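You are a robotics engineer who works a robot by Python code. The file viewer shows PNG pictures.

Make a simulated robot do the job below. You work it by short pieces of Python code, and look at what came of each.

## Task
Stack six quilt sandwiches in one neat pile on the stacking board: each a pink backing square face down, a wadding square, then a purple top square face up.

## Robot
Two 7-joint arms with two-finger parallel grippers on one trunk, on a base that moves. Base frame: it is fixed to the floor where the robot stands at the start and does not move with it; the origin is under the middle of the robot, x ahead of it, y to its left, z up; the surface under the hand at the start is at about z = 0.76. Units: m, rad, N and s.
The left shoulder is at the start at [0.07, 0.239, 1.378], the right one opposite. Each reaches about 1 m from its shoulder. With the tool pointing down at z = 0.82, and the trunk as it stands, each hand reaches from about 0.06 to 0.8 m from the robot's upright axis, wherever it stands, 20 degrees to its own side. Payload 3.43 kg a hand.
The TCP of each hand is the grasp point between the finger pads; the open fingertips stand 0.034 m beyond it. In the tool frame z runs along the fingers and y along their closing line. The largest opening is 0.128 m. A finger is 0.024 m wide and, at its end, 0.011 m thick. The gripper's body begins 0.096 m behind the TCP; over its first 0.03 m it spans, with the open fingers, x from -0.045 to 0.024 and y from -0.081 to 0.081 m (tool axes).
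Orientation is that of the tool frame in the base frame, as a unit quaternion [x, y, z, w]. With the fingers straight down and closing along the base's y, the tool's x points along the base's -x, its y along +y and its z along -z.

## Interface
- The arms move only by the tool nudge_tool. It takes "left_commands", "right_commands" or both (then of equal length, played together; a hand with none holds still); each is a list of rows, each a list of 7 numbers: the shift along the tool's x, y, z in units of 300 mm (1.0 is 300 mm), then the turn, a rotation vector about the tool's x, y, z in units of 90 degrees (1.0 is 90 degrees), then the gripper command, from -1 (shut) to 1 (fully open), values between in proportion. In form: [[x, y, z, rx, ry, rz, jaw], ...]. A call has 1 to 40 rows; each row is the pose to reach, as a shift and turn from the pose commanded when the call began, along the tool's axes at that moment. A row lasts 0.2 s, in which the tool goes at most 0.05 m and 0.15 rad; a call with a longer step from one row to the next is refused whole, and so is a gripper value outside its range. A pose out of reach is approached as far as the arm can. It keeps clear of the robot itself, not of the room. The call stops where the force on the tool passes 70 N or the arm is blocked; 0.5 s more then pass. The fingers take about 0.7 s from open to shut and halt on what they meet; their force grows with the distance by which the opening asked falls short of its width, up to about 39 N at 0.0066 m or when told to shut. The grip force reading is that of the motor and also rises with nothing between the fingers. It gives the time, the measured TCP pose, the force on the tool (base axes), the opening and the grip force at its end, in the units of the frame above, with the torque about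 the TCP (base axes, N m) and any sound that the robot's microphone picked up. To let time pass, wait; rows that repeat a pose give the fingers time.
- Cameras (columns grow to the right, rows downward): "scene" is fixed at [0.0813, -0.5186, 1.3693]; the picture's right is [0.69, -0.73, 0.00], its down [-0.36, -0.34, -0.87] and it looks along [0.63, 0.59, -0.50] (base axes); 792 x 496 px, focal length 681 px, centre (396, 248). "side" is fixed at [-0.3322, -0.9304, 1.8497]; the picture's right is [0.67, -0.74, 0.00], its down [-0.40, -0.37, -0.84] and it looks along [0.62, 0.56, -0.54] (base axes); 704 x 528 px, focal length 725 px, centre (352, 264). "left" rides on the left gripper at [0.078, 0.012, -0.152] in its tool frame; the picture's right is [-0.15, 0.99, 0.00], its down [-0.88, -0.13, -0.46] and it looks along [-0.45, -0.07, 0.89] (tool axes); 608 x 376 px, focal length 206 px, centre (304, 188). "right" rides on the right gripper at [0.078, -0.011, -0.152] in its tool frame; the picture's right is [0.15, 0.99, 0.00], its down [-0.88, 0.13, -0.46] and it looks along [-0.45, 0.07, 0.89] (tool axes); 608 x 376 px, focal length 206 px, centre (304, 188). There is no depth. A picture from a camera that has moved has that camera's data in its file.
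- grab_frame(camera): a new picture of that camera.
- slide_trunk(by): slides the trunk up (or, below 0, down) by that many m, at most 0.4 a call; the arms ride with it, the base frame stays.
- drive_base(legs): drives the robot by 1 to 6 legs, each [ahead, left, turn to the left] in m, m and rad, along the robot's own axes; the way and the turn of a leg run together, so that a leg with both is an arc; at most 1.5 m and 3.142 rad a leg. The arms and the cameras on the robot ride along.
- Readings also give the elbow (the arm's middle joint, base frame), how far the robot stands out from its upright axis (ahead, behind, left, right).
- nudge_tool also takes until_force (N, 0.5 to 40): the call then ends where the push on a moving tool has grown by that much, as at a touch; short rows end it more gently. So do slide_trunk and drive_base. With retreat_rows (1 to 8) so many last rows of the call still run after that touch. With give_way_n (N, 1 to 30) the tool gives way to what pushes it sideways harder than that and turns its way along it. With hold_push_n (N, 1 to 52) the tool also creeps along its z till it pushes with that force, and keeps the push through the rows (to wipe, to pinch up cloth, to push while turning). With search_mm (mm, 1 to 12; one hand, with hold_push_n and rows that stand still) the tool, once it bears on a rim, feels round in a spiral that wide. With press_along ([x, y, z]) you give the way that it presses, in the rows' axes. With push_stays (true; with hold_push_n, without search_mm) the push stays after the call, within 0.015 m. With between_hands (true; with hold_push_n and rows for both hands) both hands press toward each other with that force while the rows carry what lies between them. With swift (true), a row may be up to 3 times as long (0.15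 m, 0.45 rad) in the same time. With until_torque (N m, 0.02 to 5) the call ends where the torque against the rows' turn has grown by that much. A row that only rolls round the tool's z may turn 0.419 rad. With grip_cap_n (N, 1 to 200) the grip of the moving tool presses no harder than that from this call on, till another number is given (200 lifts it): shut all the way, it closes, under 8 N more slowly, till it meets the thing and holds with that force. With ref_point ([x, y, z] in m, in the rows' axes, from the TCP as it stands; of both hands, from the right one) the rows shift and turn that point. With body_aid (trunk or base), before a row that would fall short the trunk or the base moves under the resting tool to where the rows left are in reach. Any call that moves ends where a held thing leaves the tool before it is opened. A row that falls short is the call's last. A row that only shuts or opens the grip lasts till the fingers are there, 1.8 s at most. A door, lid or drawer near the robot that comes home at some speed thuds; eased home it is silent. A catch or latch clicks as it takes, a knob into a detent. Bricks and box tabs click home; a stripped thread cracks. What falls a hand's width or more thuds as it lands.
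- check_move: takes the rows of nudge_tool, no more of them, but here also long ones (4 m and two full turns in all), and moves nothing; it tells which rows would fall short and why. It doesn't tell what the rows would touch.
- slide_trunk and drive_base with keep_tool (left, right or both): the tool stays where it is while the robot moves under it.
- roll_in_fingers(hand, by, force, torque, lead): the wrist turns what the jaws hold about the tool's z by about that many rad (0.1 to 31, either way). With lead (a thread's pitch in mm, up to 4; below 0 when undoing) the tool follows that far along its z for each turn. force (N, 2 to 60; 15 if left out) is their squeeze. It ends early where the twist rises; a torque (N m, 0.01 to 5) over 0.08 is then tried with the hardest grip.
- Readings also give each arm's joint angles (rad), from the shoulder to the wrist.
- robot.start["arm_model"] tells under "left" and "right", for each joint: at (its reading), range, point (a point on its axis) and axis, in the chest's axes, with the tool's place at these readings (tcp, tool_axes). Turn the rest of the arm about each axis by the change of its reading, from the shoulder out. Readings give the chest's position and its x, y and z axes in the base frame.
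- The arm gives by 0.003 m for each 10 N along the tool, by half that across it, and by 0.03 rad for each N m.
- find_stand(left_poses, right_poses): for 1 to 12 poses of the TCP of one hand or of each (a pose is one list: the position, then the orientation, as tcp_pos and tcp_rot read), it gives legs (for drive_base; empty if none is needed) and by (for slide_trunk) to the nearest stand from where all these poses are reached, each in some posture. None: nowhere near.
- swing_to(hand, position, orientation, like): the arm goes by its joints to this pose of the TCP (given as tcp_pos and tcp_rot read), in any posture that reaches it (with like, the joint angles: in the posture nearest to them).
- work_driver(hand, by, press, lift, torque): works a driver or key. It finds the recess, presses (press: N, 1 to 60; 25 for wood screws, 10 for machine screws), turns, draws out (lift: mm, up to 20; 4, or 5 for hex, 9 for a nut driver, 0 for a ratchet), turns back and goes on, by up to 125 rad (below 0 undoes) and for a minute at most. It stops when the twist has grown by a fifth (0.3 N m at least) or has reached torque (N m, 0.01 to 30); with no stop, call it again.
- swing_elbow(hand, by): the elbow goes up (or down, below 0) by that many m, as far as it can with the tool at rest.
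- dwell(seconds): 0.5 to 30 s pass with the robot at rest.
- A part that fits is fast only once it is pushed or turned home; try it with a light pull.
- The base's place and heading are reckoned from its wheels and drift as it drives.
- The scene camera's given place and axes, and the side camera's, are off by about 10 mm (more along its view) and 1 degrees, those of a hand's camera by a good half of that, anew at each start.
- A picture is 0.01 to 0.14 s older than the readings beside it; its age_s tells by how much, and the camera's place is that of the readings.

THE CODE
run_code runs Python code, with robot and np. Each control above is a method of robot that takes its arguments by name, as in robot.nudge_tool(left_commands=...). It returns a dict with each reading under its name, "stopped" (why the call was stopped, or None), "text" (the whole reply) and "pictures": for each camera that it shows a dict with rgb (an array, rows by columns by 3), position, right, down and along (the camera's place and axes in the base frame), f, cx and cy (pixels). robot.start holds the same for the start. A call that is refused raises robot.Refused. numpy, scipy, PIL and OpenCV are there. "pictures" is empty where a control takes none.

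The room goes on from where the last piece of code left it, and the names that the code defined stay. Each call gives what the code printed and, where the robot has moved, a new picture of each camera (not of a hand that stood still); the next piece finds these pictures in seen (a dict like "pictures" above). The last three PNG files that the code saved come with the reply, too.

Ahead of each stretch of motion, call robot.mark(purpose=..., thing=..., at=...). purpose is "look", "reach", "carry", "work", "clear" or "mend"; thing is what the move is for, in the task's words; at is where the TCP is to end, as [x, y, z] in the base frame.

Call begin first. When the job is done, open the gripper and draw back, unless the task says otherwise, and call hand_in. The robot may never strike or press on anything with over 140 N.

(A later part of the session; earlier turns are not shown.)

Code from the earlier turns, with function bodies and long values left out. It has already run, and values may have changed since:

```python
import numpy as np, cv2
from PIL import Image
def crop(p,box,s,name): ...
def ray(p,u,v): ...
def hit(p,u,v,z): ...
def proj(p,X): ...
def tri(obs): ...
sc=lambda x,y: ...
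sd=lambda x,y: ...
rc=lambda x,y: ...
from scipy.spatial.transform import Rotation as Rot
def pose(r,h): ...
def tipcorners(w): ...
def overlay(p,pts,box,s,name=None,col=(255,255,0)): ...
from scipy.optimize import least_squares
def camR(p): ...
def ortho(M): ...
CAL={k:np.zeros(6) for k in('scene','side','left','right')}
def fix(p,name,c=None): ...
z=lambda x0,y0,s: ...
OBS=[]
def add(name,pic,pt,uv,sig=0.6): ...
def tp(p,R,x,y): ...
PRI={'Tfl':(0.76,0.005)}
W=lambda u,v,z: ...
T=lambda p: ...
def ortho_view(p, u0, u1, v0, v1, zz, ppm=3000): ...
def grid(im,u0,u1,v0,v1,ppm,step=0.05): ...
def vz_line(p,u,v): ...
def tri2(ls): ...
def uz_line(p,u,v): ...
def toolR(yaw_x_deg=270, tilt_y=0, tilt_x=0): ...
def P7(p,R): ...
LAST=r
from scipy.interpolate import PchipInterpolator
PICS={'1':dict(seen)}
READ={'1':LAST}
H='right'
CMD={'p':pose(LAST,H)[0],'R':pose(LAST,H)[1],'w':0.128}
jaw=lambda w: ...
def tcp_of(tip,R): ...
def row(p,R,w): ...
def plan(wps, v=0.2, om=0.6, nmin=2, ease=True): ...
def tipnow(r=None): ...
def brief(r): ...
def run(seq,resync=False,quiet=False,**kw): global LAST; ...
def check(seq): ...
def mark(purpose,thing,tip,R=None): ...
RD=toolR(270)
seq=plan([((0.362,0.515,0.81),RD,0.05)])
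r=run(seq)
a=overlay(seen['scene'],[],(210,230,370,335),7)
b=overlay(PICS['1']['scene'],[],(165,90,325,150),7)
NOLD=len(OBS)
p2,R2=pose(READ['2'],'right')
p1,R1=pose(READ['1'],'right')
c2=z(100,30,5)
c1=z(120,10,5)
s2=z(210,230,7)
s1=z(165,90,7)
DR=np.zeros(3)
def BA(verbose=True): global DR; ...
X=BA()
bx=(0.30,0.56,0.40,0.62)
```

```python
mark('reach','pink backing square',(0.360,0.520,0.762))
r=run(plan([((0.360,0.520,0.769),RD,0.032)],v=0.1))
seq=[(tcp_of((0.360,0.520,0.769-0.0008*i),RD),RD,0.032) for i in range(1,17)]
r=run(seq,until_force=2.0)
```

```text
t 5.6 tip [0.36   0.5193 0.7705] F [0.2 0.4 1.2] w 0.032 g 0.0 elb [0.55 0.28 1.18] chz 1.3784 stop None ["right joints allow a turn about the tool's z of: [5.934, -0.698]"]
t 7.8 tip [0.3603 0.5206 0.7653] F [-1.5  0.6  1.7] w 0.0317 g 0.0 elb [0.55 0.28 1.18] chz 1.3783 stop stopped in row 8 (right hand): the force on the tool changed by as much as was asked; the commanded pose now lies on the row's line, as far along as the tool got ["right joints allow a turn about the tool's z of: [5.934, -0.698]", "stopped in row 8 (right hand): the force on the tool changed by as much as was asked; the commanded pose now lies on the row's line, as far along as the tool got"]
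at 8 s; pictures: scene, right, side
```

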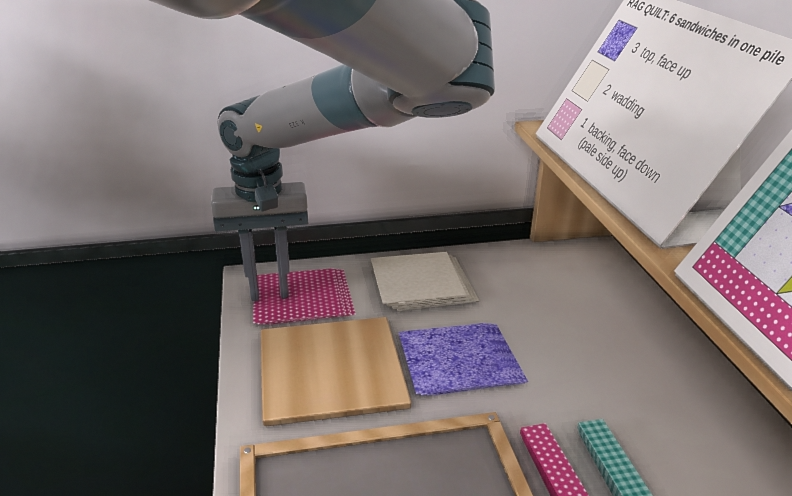

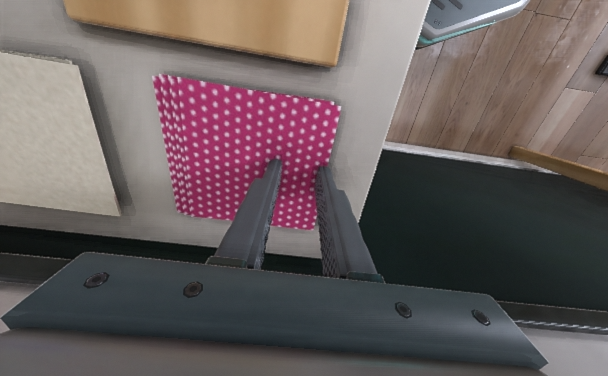

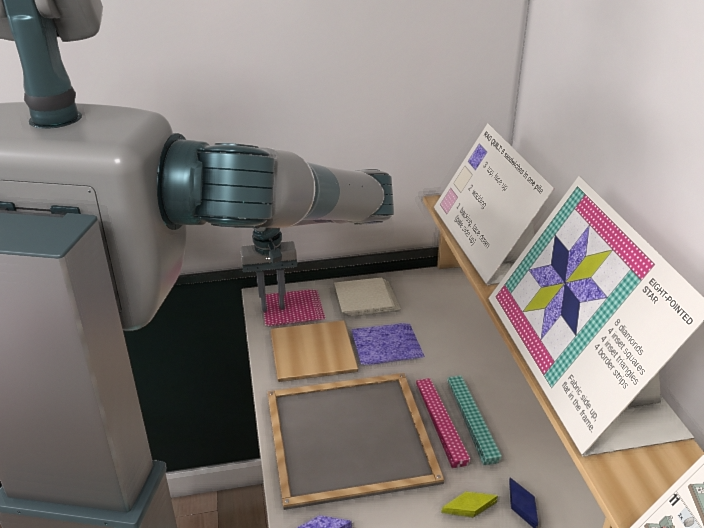

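```python
PICS['3']=dict(seen); READ['3']=LAST
mark('work','pink backing square',(0.360,0.520,0.765))
seq=[(CMD['p'],CMD['R'],w) for w in (0.032,0.022,0.012,0.0)]
r=run(seq,resync=True,hold_push_n=2.0)
def look(cam):
    g=robot.grab_frame(camera=cam); return g['pictures'][cam]
a=overlay(PICS['3']['right'],[],(140,60,400,250),4)
b=overlay(look('right'),[],(140,60,400,250),4)
Image.fromarray(np.vstack([a,b])).save('a.png')
crop(look('scene'),(220,240,380,340),7,'b.png')
```

```text
t 14.2 tip [0.3602 0.5209 0.7652] F [-0.7  0.1  2.8] w 0.0001 g 30.4 elb [0.55 0.28 1.18] chz 1.3784 stop None ["right joints allow a turn about the tool's z of: [5.934, -0.698]"]
at 14 s; pictures: scene, right, side, a.png, b.png
```

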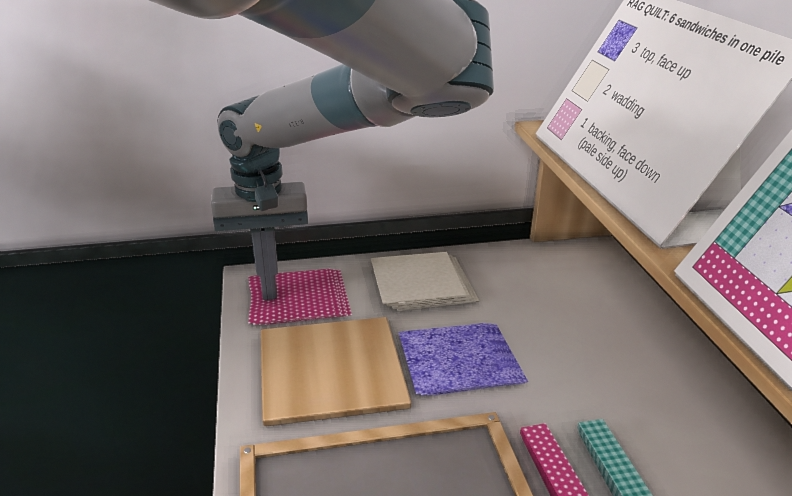

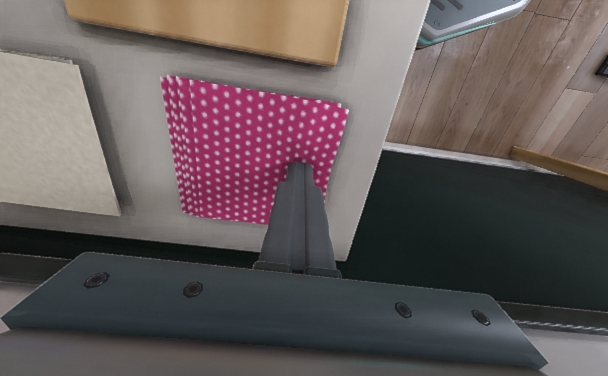

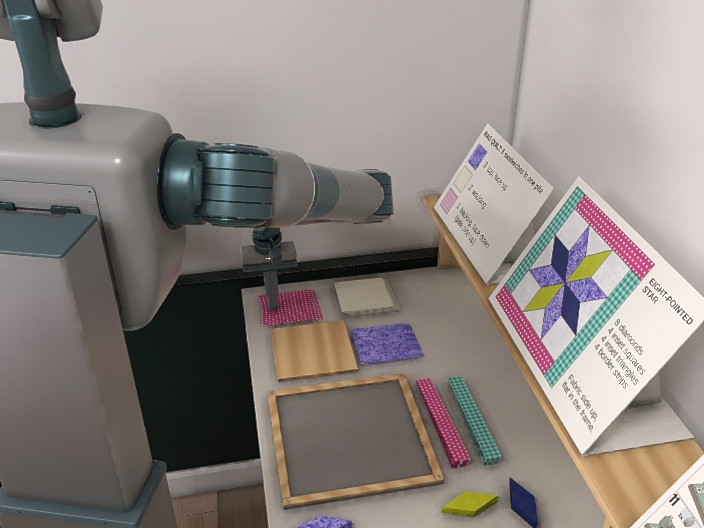

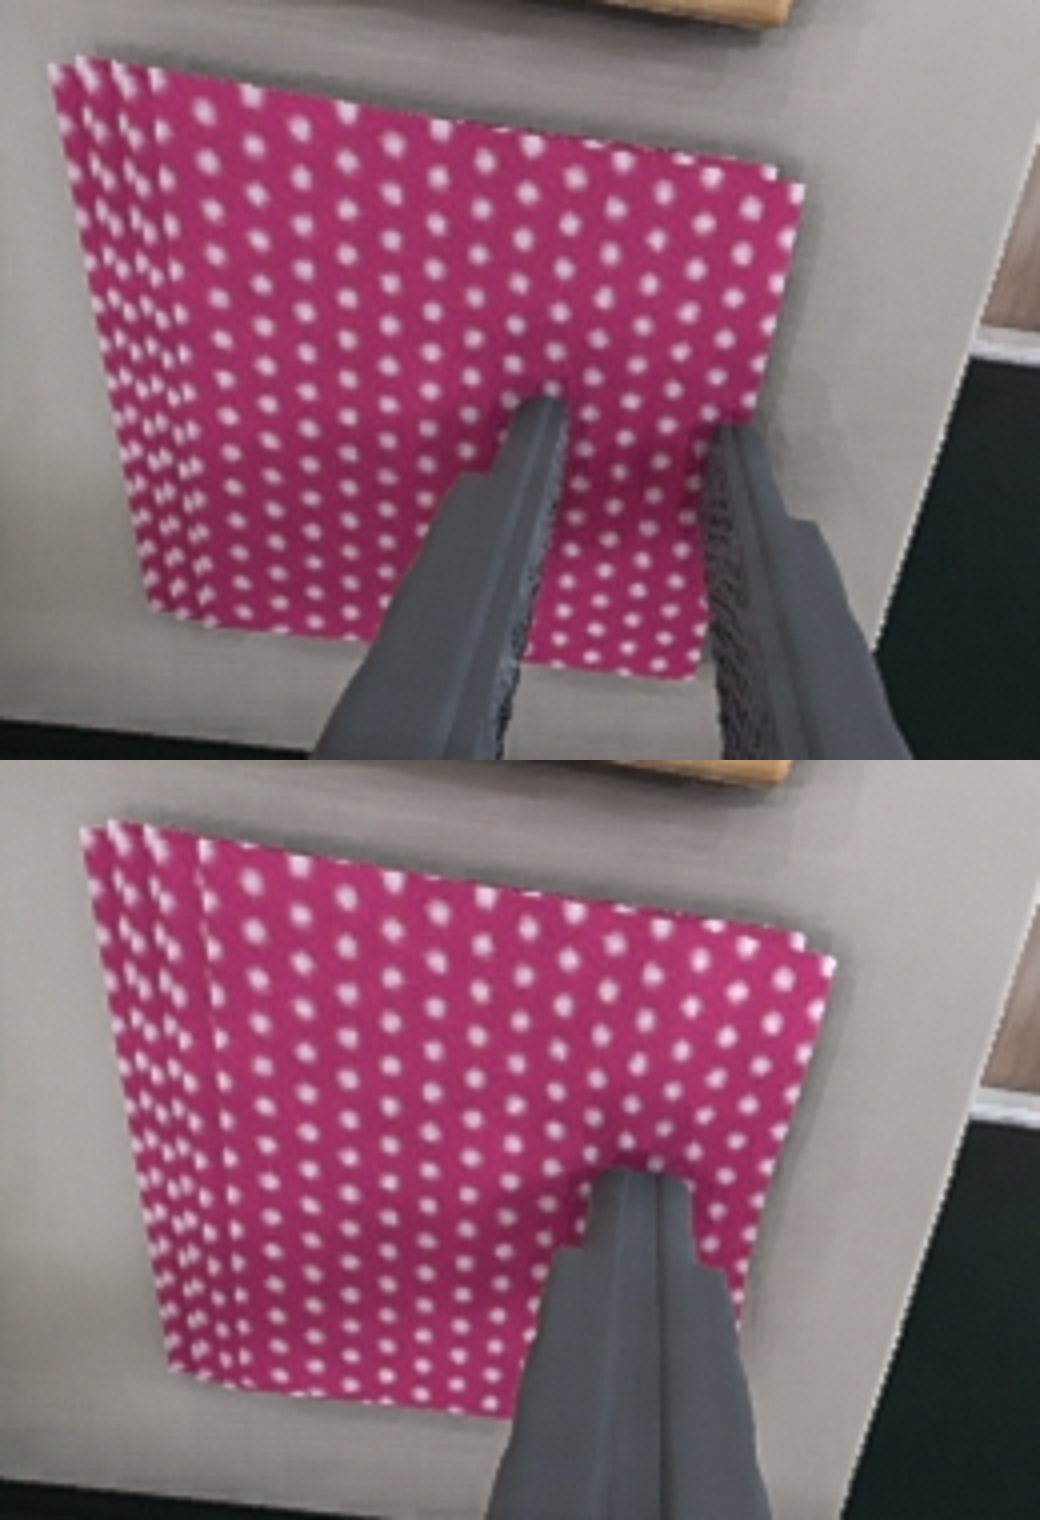

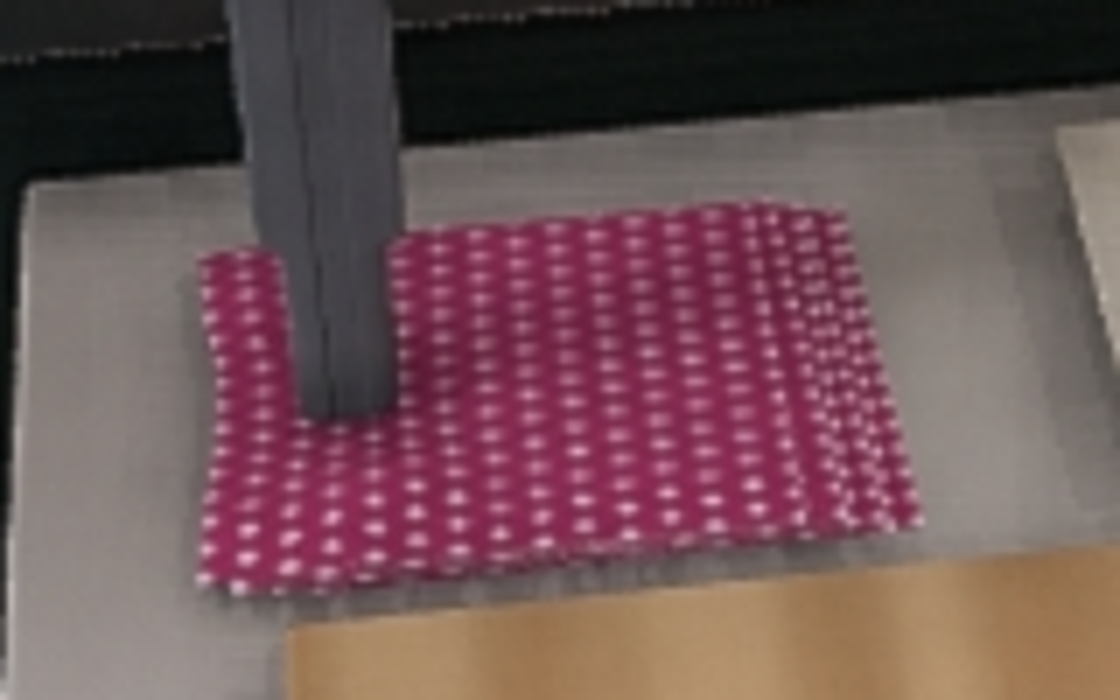

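```python
PICS['4']=dict(seen); READ['4']=LAST
mark('carry','pink backing square',(0.366,0.521,0.80))
r=run(plan([((0.366,0.521,0.80),RD,0.0)],v=0.06))
def show(bs=(220,200,400,340),br=(120,40,440,260),extra=None):
    global CUR
    CUR={c:look(c) for c in('scene','right','side')}
    crop(CUR['scene'],bs,min(7,1300/(bs[2]-bs[0])),'a.png'); crop(CUR['right'],br,min(5,1300/(br[2]-br[0])),'b.png')
    if extra: crop(CUR['side'],extra,min(8,1200/(extra[2]-extra[0])),'c.png')
show()
```

```text
t 15.4 tip [0.3669 0.5208 0.7995] F [-0.3 -0.3  0.3] w 0.0001 g 30.8 elb [0.56 0.28 1.21] chz 1.3783 stop None ["right joints allow a turn about the tool's z of: [5.934, -0.698]"]
at 15 s; pictures: scene, right, side, a.png, b.png
```

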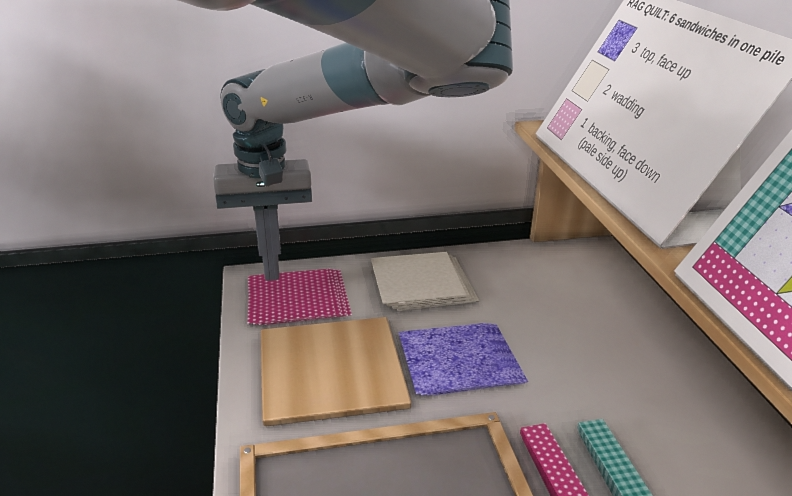

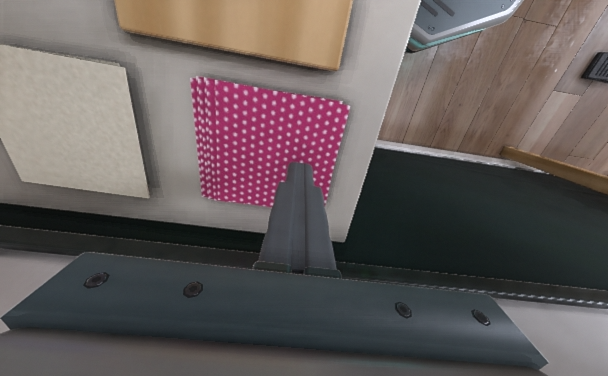

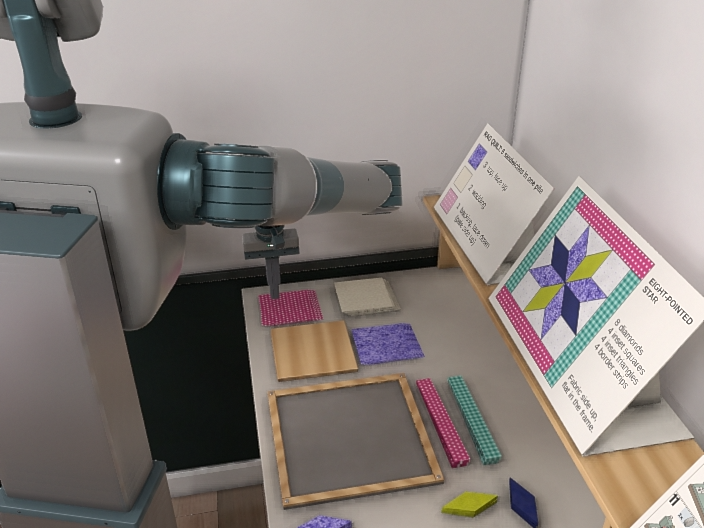

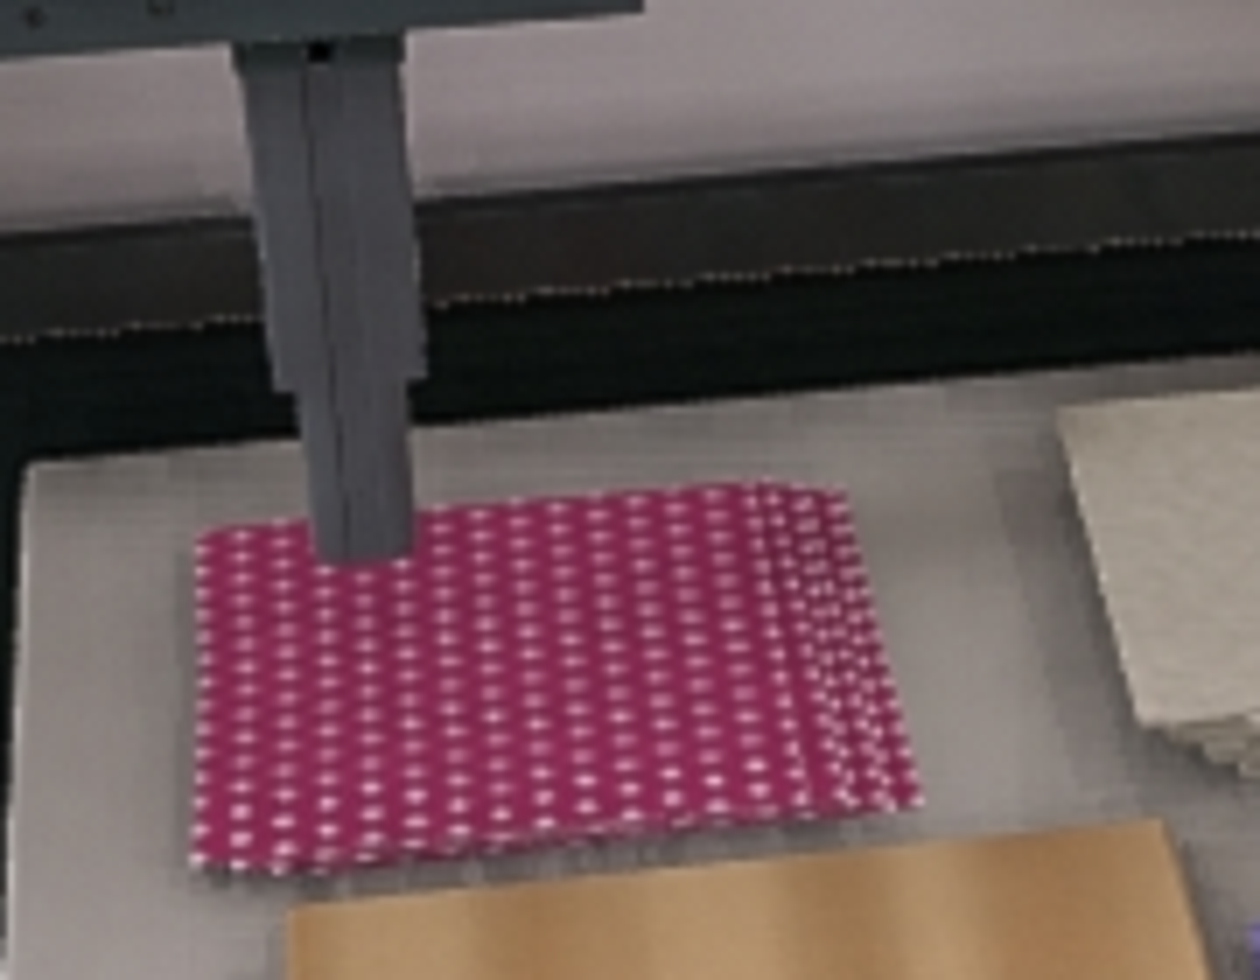

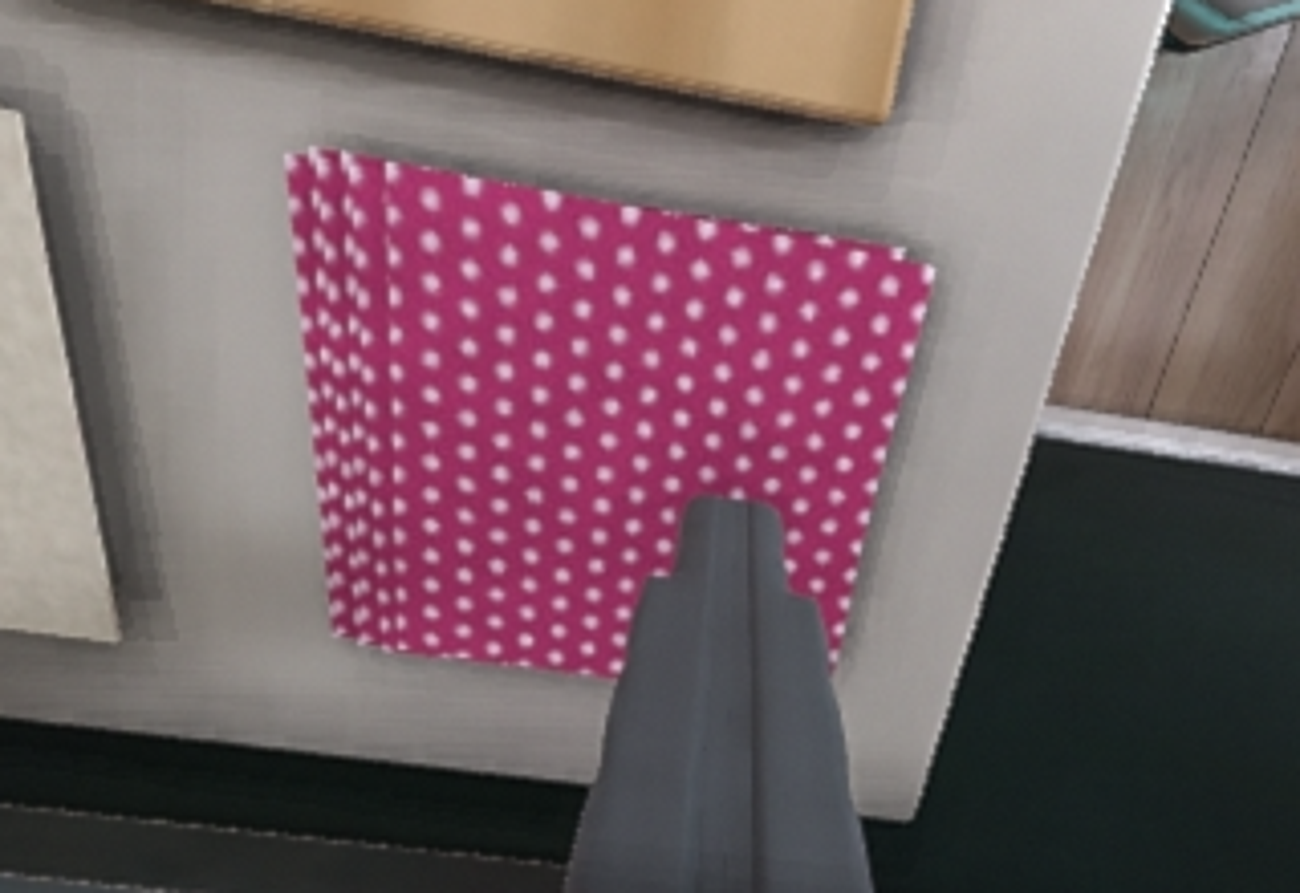

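```python
PICS['5']=dict(CUR); READ['5']=LAST
bx=(0.31,0.49,0.44,0.60)
ims=[grid(ortho_view(fix(PICS[k]['right'],'right'),*bx,0.7645,4000),*bx,4000,0.02) for k in '345']
Image.fromarray(np.hstack(ims)).save('a.png')
ims=[grid(ortho_view(fix(PICS[k]['scene'],'scene'),*bx,0.7645,4000),*bx,4000,0.02) for k in '345']
Image.fromarray(np.hstack(ims)).save('b.png')
```

```text
at 15 s; pictures: a.png, b.png
```

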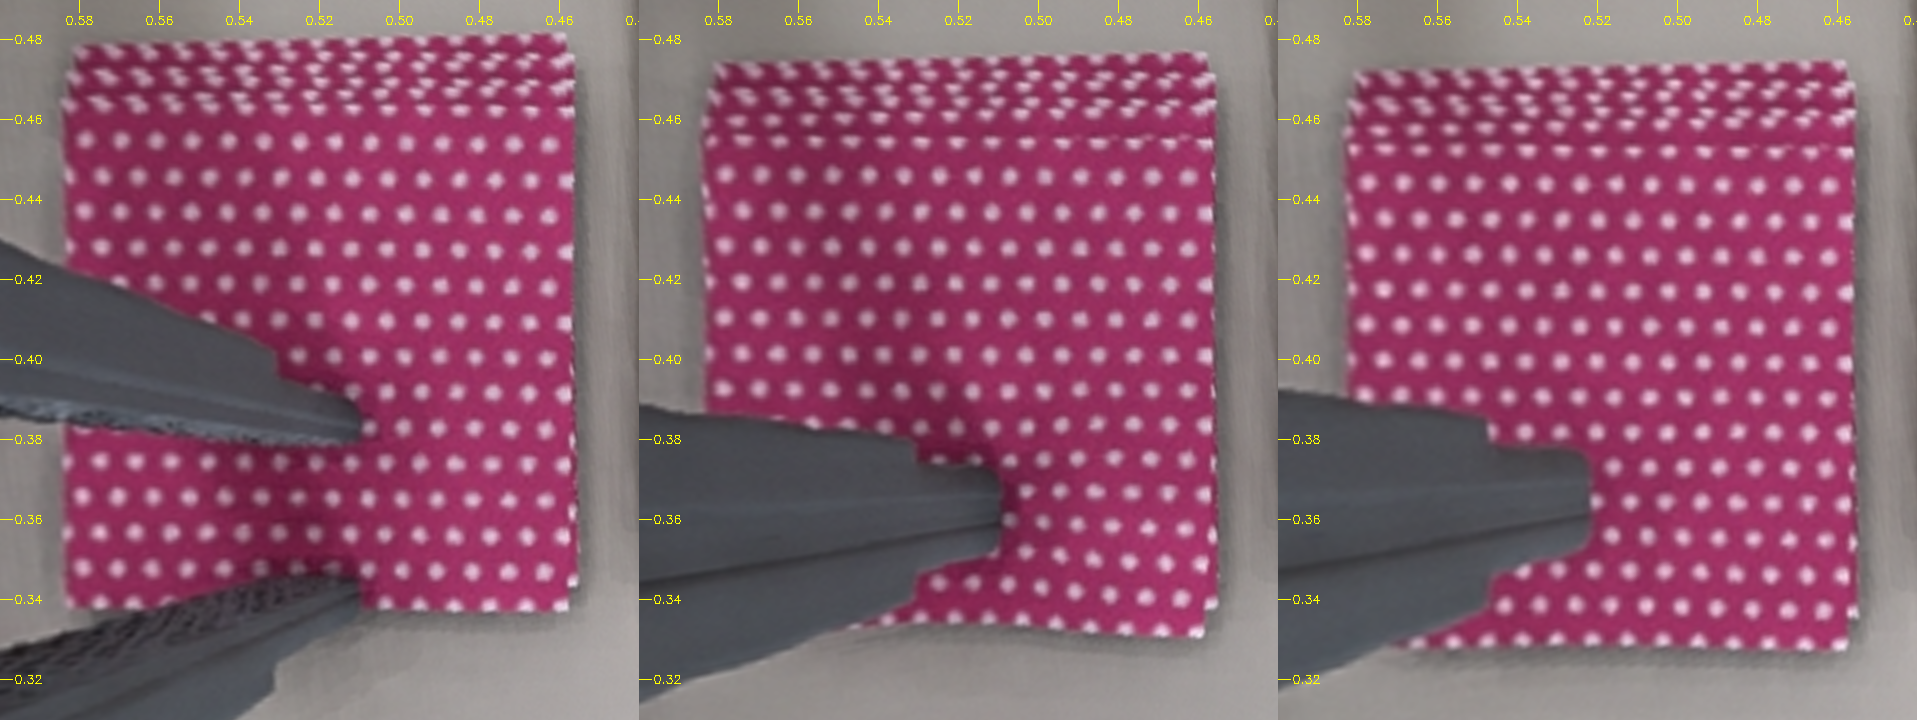

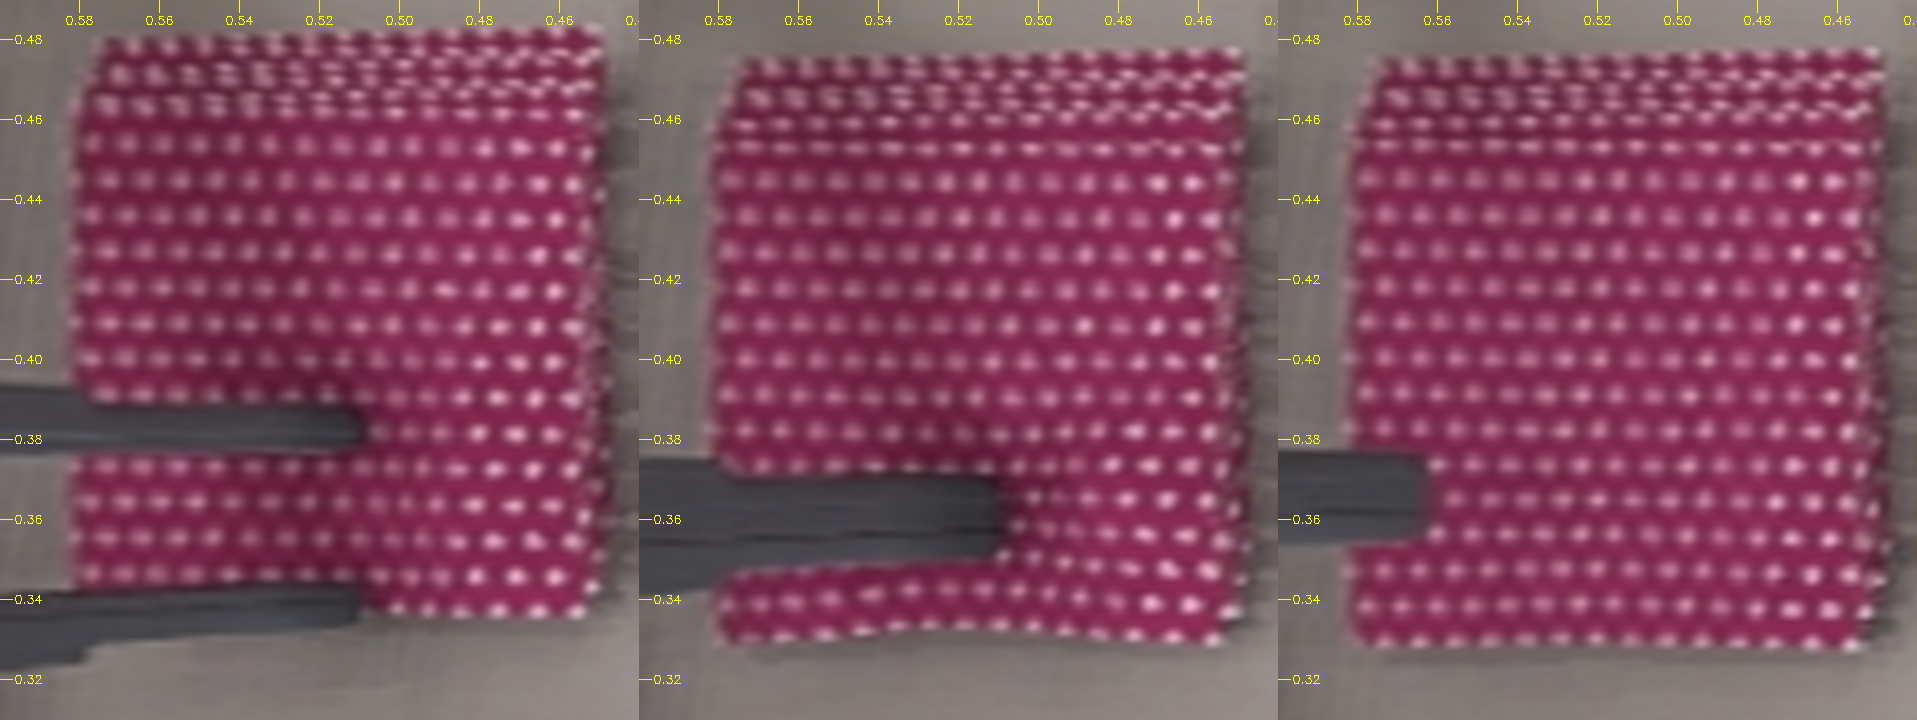

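```python
from scipy import ndimage as ndi
def dots(p,name,zz,bx,ppm=4000):
    im=ortho_view(fix(p,name),*bx,zz,ppm).astype(float)
    g=im[...,1]; d=ndi.gaussian_filter(g,5)-ndi.gaussian_filter(g,12)
    pink=ndi.gaussian_filter(im[...,0]-im[...,1],10)>45
    mx=(ndi.maximum_filter(d,21)==d)&(d>10)&pink
    out=[]
    for y,x in zip(*np.nonzero(mx)):
        if 10<y<d.shape[0]-11 and 10<x<d.shape[1]-11:
            w=np.clip(d[y-10:y+11,x-10:x+11],0,None)**1.5; yy,xx=np.mgrid[-10:11,-10:11]
            out.append([bx[1]-(y+.5+(w*yy).sum()/w.sum())/ppm,bx[3]-(x+.5+(w*xx).sum()/w.sum())/ppm])
    return np.array(out)
bx=(0.31,0.49,0.44,0.60)
def field(cam):
    D4=dots(PICS['4'][cam],cam,0.7645,bx);D5=dots(PICS['5'][cam],cam,0.7645,bx)
    out={}
    u0,v0=0.3295,0.457; s=0.127/14
    for q in D4:
        i=int(round((q[0]-u0-0.002)/s)); jf=(q[1]-v0)/s-0.5*(i%2); j=int(round(jf))
        out[i,j]=((q[0]-u0-i*s)*1000,(jf-j)*s*1000)
    for c in(0,1):
      print(cam,'du' if c==0 else 'dv')
      for i in range(12,-1,-1): print('%2d'%i,' '.join('%5.1f'%out[i,j][c] if (i,j) in out else '    .' for j in range(14,-1,-1)))
field('right');field('scene')
```

```text
right du
12  -0.7  -1.0  -1.1  -1.2  -1.3  -1.3  -1.3  -1.4  -1.6  -1.6  -1.6  -1.6  -1.7  -1.7  -1.9
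11     .  -0.6  -0.9  -1.1  -1.0  -1.1  -1.1  -1.2  -1.3  -1.4  -1.4  -1.5  -1.5  -1.5  -1.6
10  -0.6  -0.7  -0.8  -0.8  -0.9  -0.9  -1.1  -1.1  -1.2  -1.1  -1.2  -1.2  -1.4  -1.4  -1.5
 9     .  -0.5  -0.7  -0.6  -0.7  -0.8  -0.8  -0.9  -0.9  -0.9  -1.0  -1.1  -1.1  -1.2  -1.3
 8  -0.4  -0.4  -0.5  -0.6  -0.7  -0.8  -0.8  -0.8  -1.0  -1.0  -0.9  -0.9  -1.0  -1.0  -1.1
 7     .  -0.2  -0.2  -0.4  -0.5  -0.7  -0.7  -0.9  -0.9  -1.0  -0.8  -0.4  -0.5  -0.6  -0.7
 6     .     .     .   0.3  -0.0  -0.7  -0.8  -0.9  -0.9  -0.8  -0.2   0.1   0.1  -0.1  -0.4
 5     .     .     .     .     .     .     .     .     .  -0.1   0.3   0.6   0.7   0.4   0.2
 4     .     .     .     .     .     .     .     .     .   1.4   1.4   1.3   1.0   0.9   0.5
 3     .     .     .     .     .     .     .     .     .   3.2   2.8   2.2   1.7   1.2   1.0
 2     .     .     .     .     .     .     .     .     .   4.3   3.5   2.5   1.9   1.5   1.2
 1     .     .     .     .     .     .     .   5.6   5.6   5.4   4.6   3.5   2.7   2.2   1.8
 0     .     .     .     .     .     .   5.6   5.8   5.5   5.5   4.5   3.5   3.1   2.6     .
right dv
12  -1.4  -1.0  -0.8  -0.7  -0.6  -0.4  -0.2   0.1   0.3   0.6   0.8   0.9   1.0   1.1   1.3
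11     .  -1.1  -0.9  -0.7  -0.5  -0.5  -0.2   0.0   0.3   0.6   0.7   0.9   1.0   1.1   1.2
10  -1.2  -0.7  -0.7  -0.6  -0.3  -0.2   0.2   0.3   0.6   0.7   0.9   0.9   1.1   1.1   1.2
 9     .  -0.9  -0.6  -0.6  -0.3  -0.2   0.3   0.3   0.7   0.8   0.8   0.9   1.1   1.1   1.2
 8  -0.7  -0.7  -0.5  -0.3  -0.2   0.2   0.4   0.7   0.7   0.9   0.9   1.0   1.1   1.2   1.3
 7     .  -0.8  -0.5  -0.2  -0.1  -0.1   0.2   0.4   0.6   0.7   0.9   1.0   1.1   1.2   1.4
 6     .     .     .  -0.3  -0.0  -0.1  -0.1   0.2   0.3   0.7   1.0   1.3   1.2   1.3   1.4
 5     .     .     .     .     .     .     .     .     .   0.3   1.0   1.6   1.5   1.5   1.5
 4     .     .     .     .     .     .     .     .     .   0.7   1.5   1.7   1.6   1.6   1.8
 3     .     .     .     .     .     .     .     .     .   0.5   1.2   1.7   2.0   2.0   2.0
 2     .     .     .     .     .     .     .     .     .   0.9   1.5   2.1   2.3   2.2   2.6
 1     .     .     .     .     .     .     .  -0.1   0.4   0.8   1.6   2.2   2.5   2.7   2.9
 0     .     .     .     .     .     .  -0.0   0.6   1.1   1.8   2.4   2.9   3.1   3.2     .
scene du
12     .  -2.5   6.4   6.4   6.2   6.3   6.0   6.0   6.1   6.1   5.8   5.7     .   5.8     .
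11     .  -2.2     .   6.4   6.2   6.3   6.1   6.2   6.1   6.1   5.9   5.7   6.0   5.6     .
10     .  -2.3  -2.4  -2.5   6.5   6.3   6.3   6.2   6.3   6.1   6.0   6.1   5.9   5.9     .
 9     .  -2.1  -2.2  -2.2  -2.4  -2.4  -2.5   6.3   6.2   6.2     .   6.1   6.2   5.9     .
 8     .  -2.0  -2.2  -2.2  -2.4  -2.5  -2.5   6.4   6.4     .   6.3   6.4   6.2     .   6.0
 7     .  -1.6  -1.6  -1.9  -2.1  -2.4  -2.5  -2.4  -2.4   6.4     .  -2.0  -2.3  -2.1  -2.4
 6     .  -1.4  -1.6  -1.8  -2.0  -2.2  -2.3  -2.5     .  -2.5  -1.9  -1.5  -1.7  -1.8  -2.0
 5     .     .  -1.5  -1.5  -1.4  -1.4     .     .  -1.8  -1.6  -1.5  -1.1  -1.0  -1.3  -1.4
 4     .     .     .     .     .     .     .     .     .  -0.1  -0.2  -0.3  -0.6  -0.7  -1.1
 3     .     .     .     .     .     .     .     .     .   1.9   1.1   0.7  -0.0  -0.3  -0.6
 2     .     .     .     .     .     .     .     .   3.3   2.9   1.8   0.9   0.2   0.0  -0.4
 1     .   0.2   0.3   0.8   1.7   2.8   4.0   4.1   4.1   3.8   3.1   2.1   1.1   0.6   0.2
 0     .     .     .   1.5   2.8   3.7   3.9   3.8   3.9   3.5   2.5   1.5   1.3   0.7     .
scene dv
12     .  -2.3   2.3   2.5   2.6   2.4   2.6   2.8   3.4   3.8   3.9  -4.5     .  -4.5     .
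11     .  -2.2     .   2.5   2.6   2.7   2.8   2.9   3.2   3.8   4.0   3.8   4.3   4.4     .
10     .  -1.9  -1.9  -1.8   2.8   2.7   2.9   3.2   3.7   4.2   4.0   4.2   4.5  -4.3     .
 9     .  -2.1  -1.9  -1.8  -1.4  -1.0  -0.4   3.6   3.8  -4.4     .   4.2   4.5   4.3     .
 8     .  -1.9  -1.7  -1.5  -1.2  -0.6  -0.2   4.2   4.5     .   4.5   4.5  -4.5     .   4.5
 7     .  -1.9  -1.7  -1.5  -1.3  -1.3  -1.1  -0.8  -0.3  -4.0     .   0.1  -0.0   0.4   0.2
 6     .  -1.7  -1.5  -1.4  -1.3  -1.9  -1.7  -1.6     .  -0.9   0.1   1.2   0.8   0.6   0.3
 5     .     .  -1.4  -1.2  -1.4  -2.2     .     .  -2.4  -1.7  -0.2   2.2   2.1   1.6   0.9
 4     .     .     .     .     .     .     .     .     .  -1.0   2.0   3.3   2.8   2.0   1.0
 3     .     .     .     .     .     .     .     .     .  -1.7  -0.1   2.4   3.0   2.8   1.6
 2     .     .     .     .     .     .     .     .  -2.4  -1.2   0.3   1.9   2.0   1.6   0.4
 1     .  -1.2  -0.8   0.2  -0.2  -1.5  -2.2  -2.5  -2.3  -1.7  -0.4   0.9   1.2   1.3   0.5
 0     .     .     .  -3.4  -3.6  -3.3  -2.4  -1.9  -1.8  -1.0   0.1   0.8   1.0   0.3     .
at 15 s; pictures: none, as the robot has not moved
```

```python
R2d=toolR(270,tilt_x=2)
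mark('mend','pink backing square',(0.368,0.520,0.765),R2d)
r=run(plan([((0.368,0.520,0.768),R2d,0.056)],v=0.06))
seq=[(tcp_of((0.368,0.520,0.768-0.0007*i),R2d),R2d,0.056) for i in range(1,12)]
r=run(seq,until_force=2.0)
seq=[(CMD['p'],CMD['R'],w) for w in (0.056,0.046,0.036,0.030)]
r=run(seq,resync=True,hold_push_n=2.0)
show(bs=(220,230,380,340),br=(140,60,400,250))
```

```text
t 16.5 tip [0.3695 0.519  0.7679] F [-0.5  0.5 -0.5] w 0.056 g 0.0 elb [0.55 0.28 1.19] chz 1.3784 stop None ["right joints allow a turn about the tool's z of: [5.934, -0.698]"]
t 18.8 tip [0.3684 0.5198 0.7653] F [0.3 0.3 0.2] w 0.056 g 0.1 elb [0.55 0.28 1.19] chz 1.3783 stop stopped in row 9 (right hand): the force on the tool changed by as much as was asked; the commanded pose now lies on the row's line, as far along as the tool got ["right joints allow a turn about the tool's z of: [5.934, -0.698]", "stopped in row 9 (right hand): the force on the tool changed by as much as was asked; the commanded pose now lies on the row's line, as far along as the tool got"]
t 24.7 tip [0.3685 0.5198 0.7656] F [-0.8  0.   3. ] w 0.0296 g 0.0 elb [0.55 0.28 1.19] chz 1.3784 stop None ["right joints allow a turn about the tool's z of: [5.934, -0.698]"]
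at 25 s; pictures: scene, right, side, a.png, b.png
```

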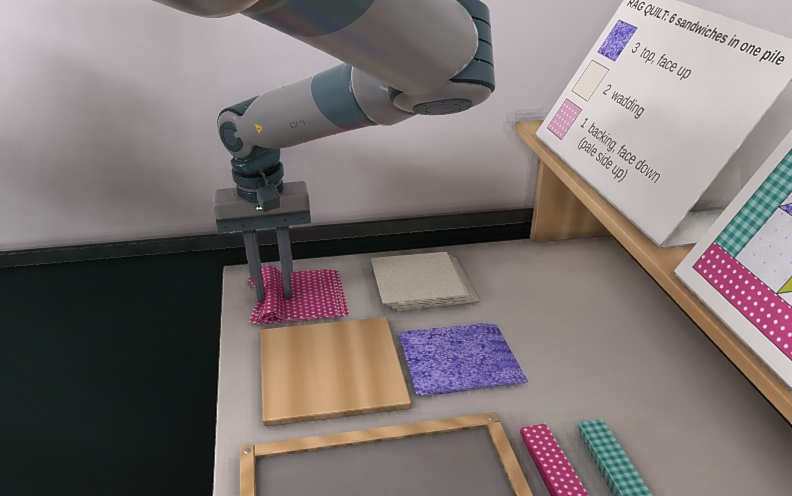

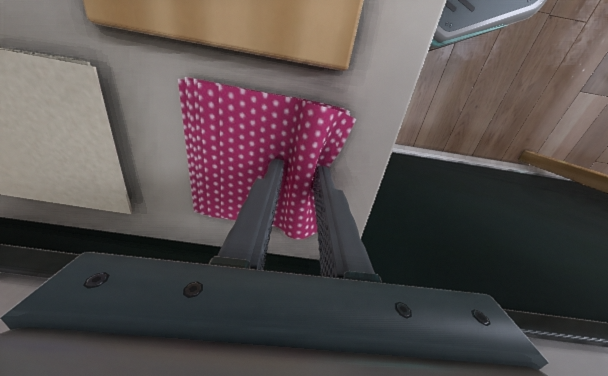

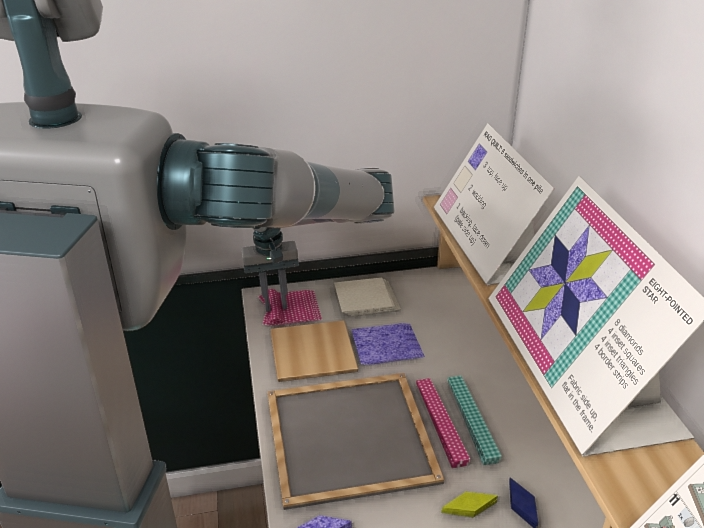

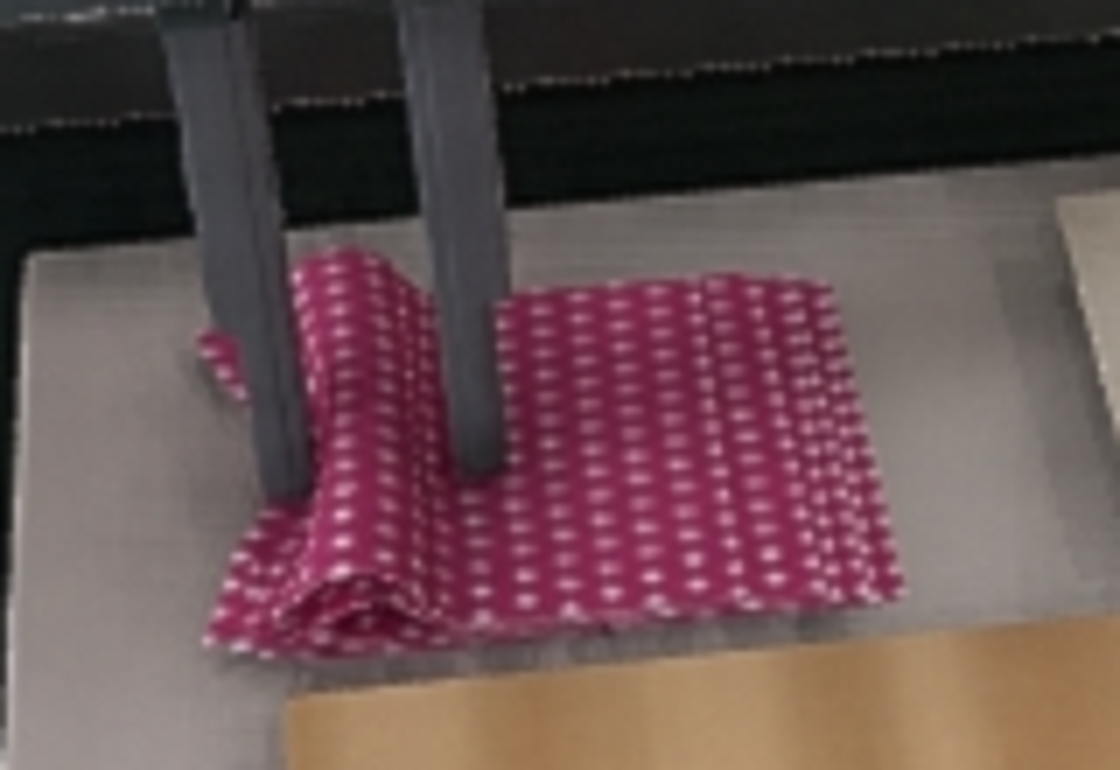

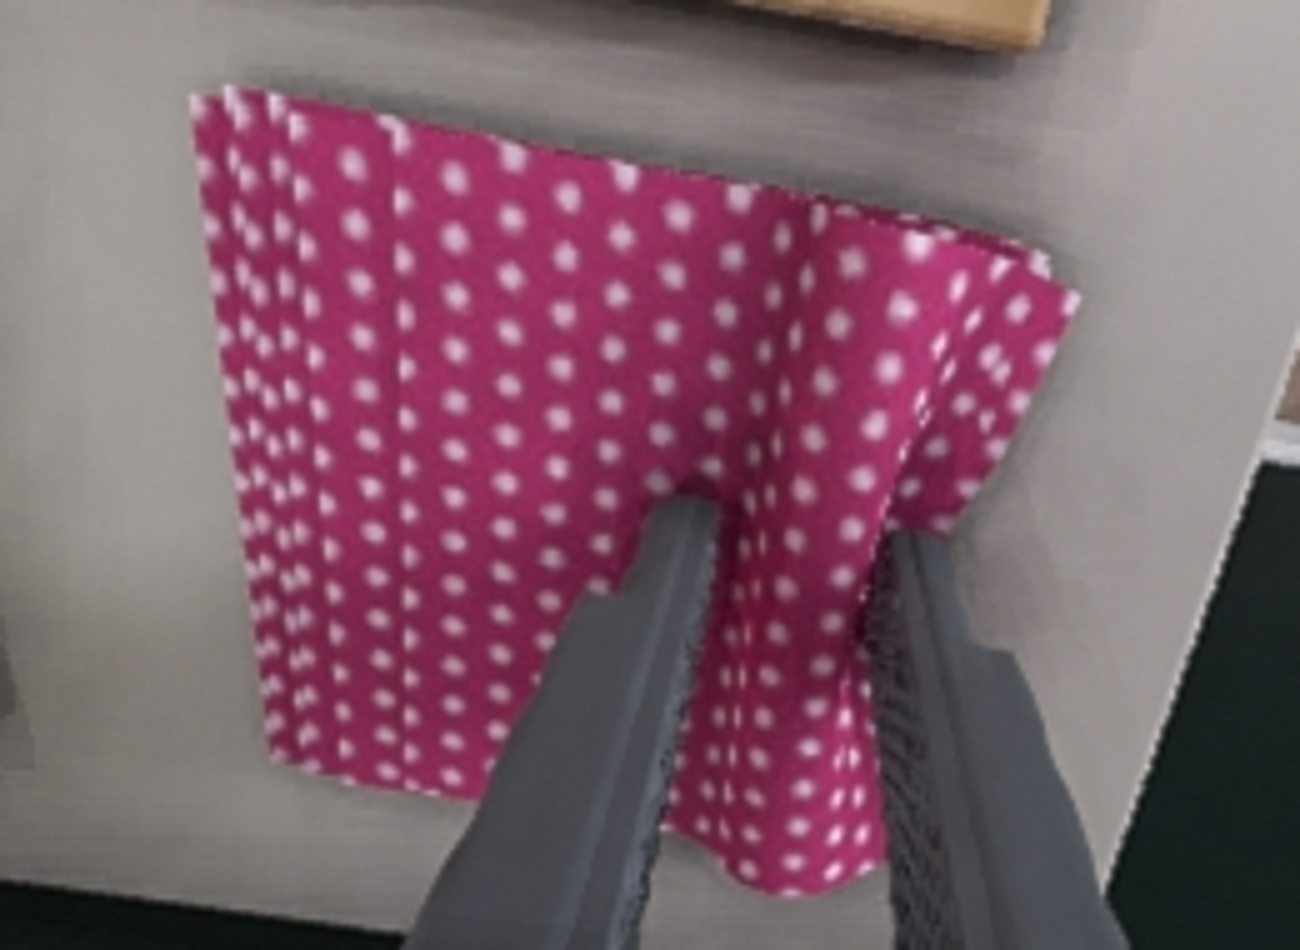

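```python
PICS['6']=dict(CUR); READ['6']=LAST
def avg(cam,n=4):
    ps=[look(cam) for _ in range(n)]; q=dict(ps[-1]); q['rgb']=np.mean([p['rgb'].astype(float) for p in ps],0).round().astype(np.uint8); return q
def crop(p,box,s,name):
    im=Image.fromarray(p['rgb']).crop(box)
    im=im.resize((int(im.width*s),int(im.height*s)),Image.LANCZOS); im.save(name)
a=avg('scene');crop(a,(240,290,310,335),18,'a.png')
a=avg('side');crop(a,(252,280,330,335),14,'b.png')
crop(CUR['right'],(265,85,365,175),12,'c.png')
print(robot.grab_frame(camera='scene')['text'])
```

```text
taken
at 25 s; pictures: a.png, b.png, c.png
```

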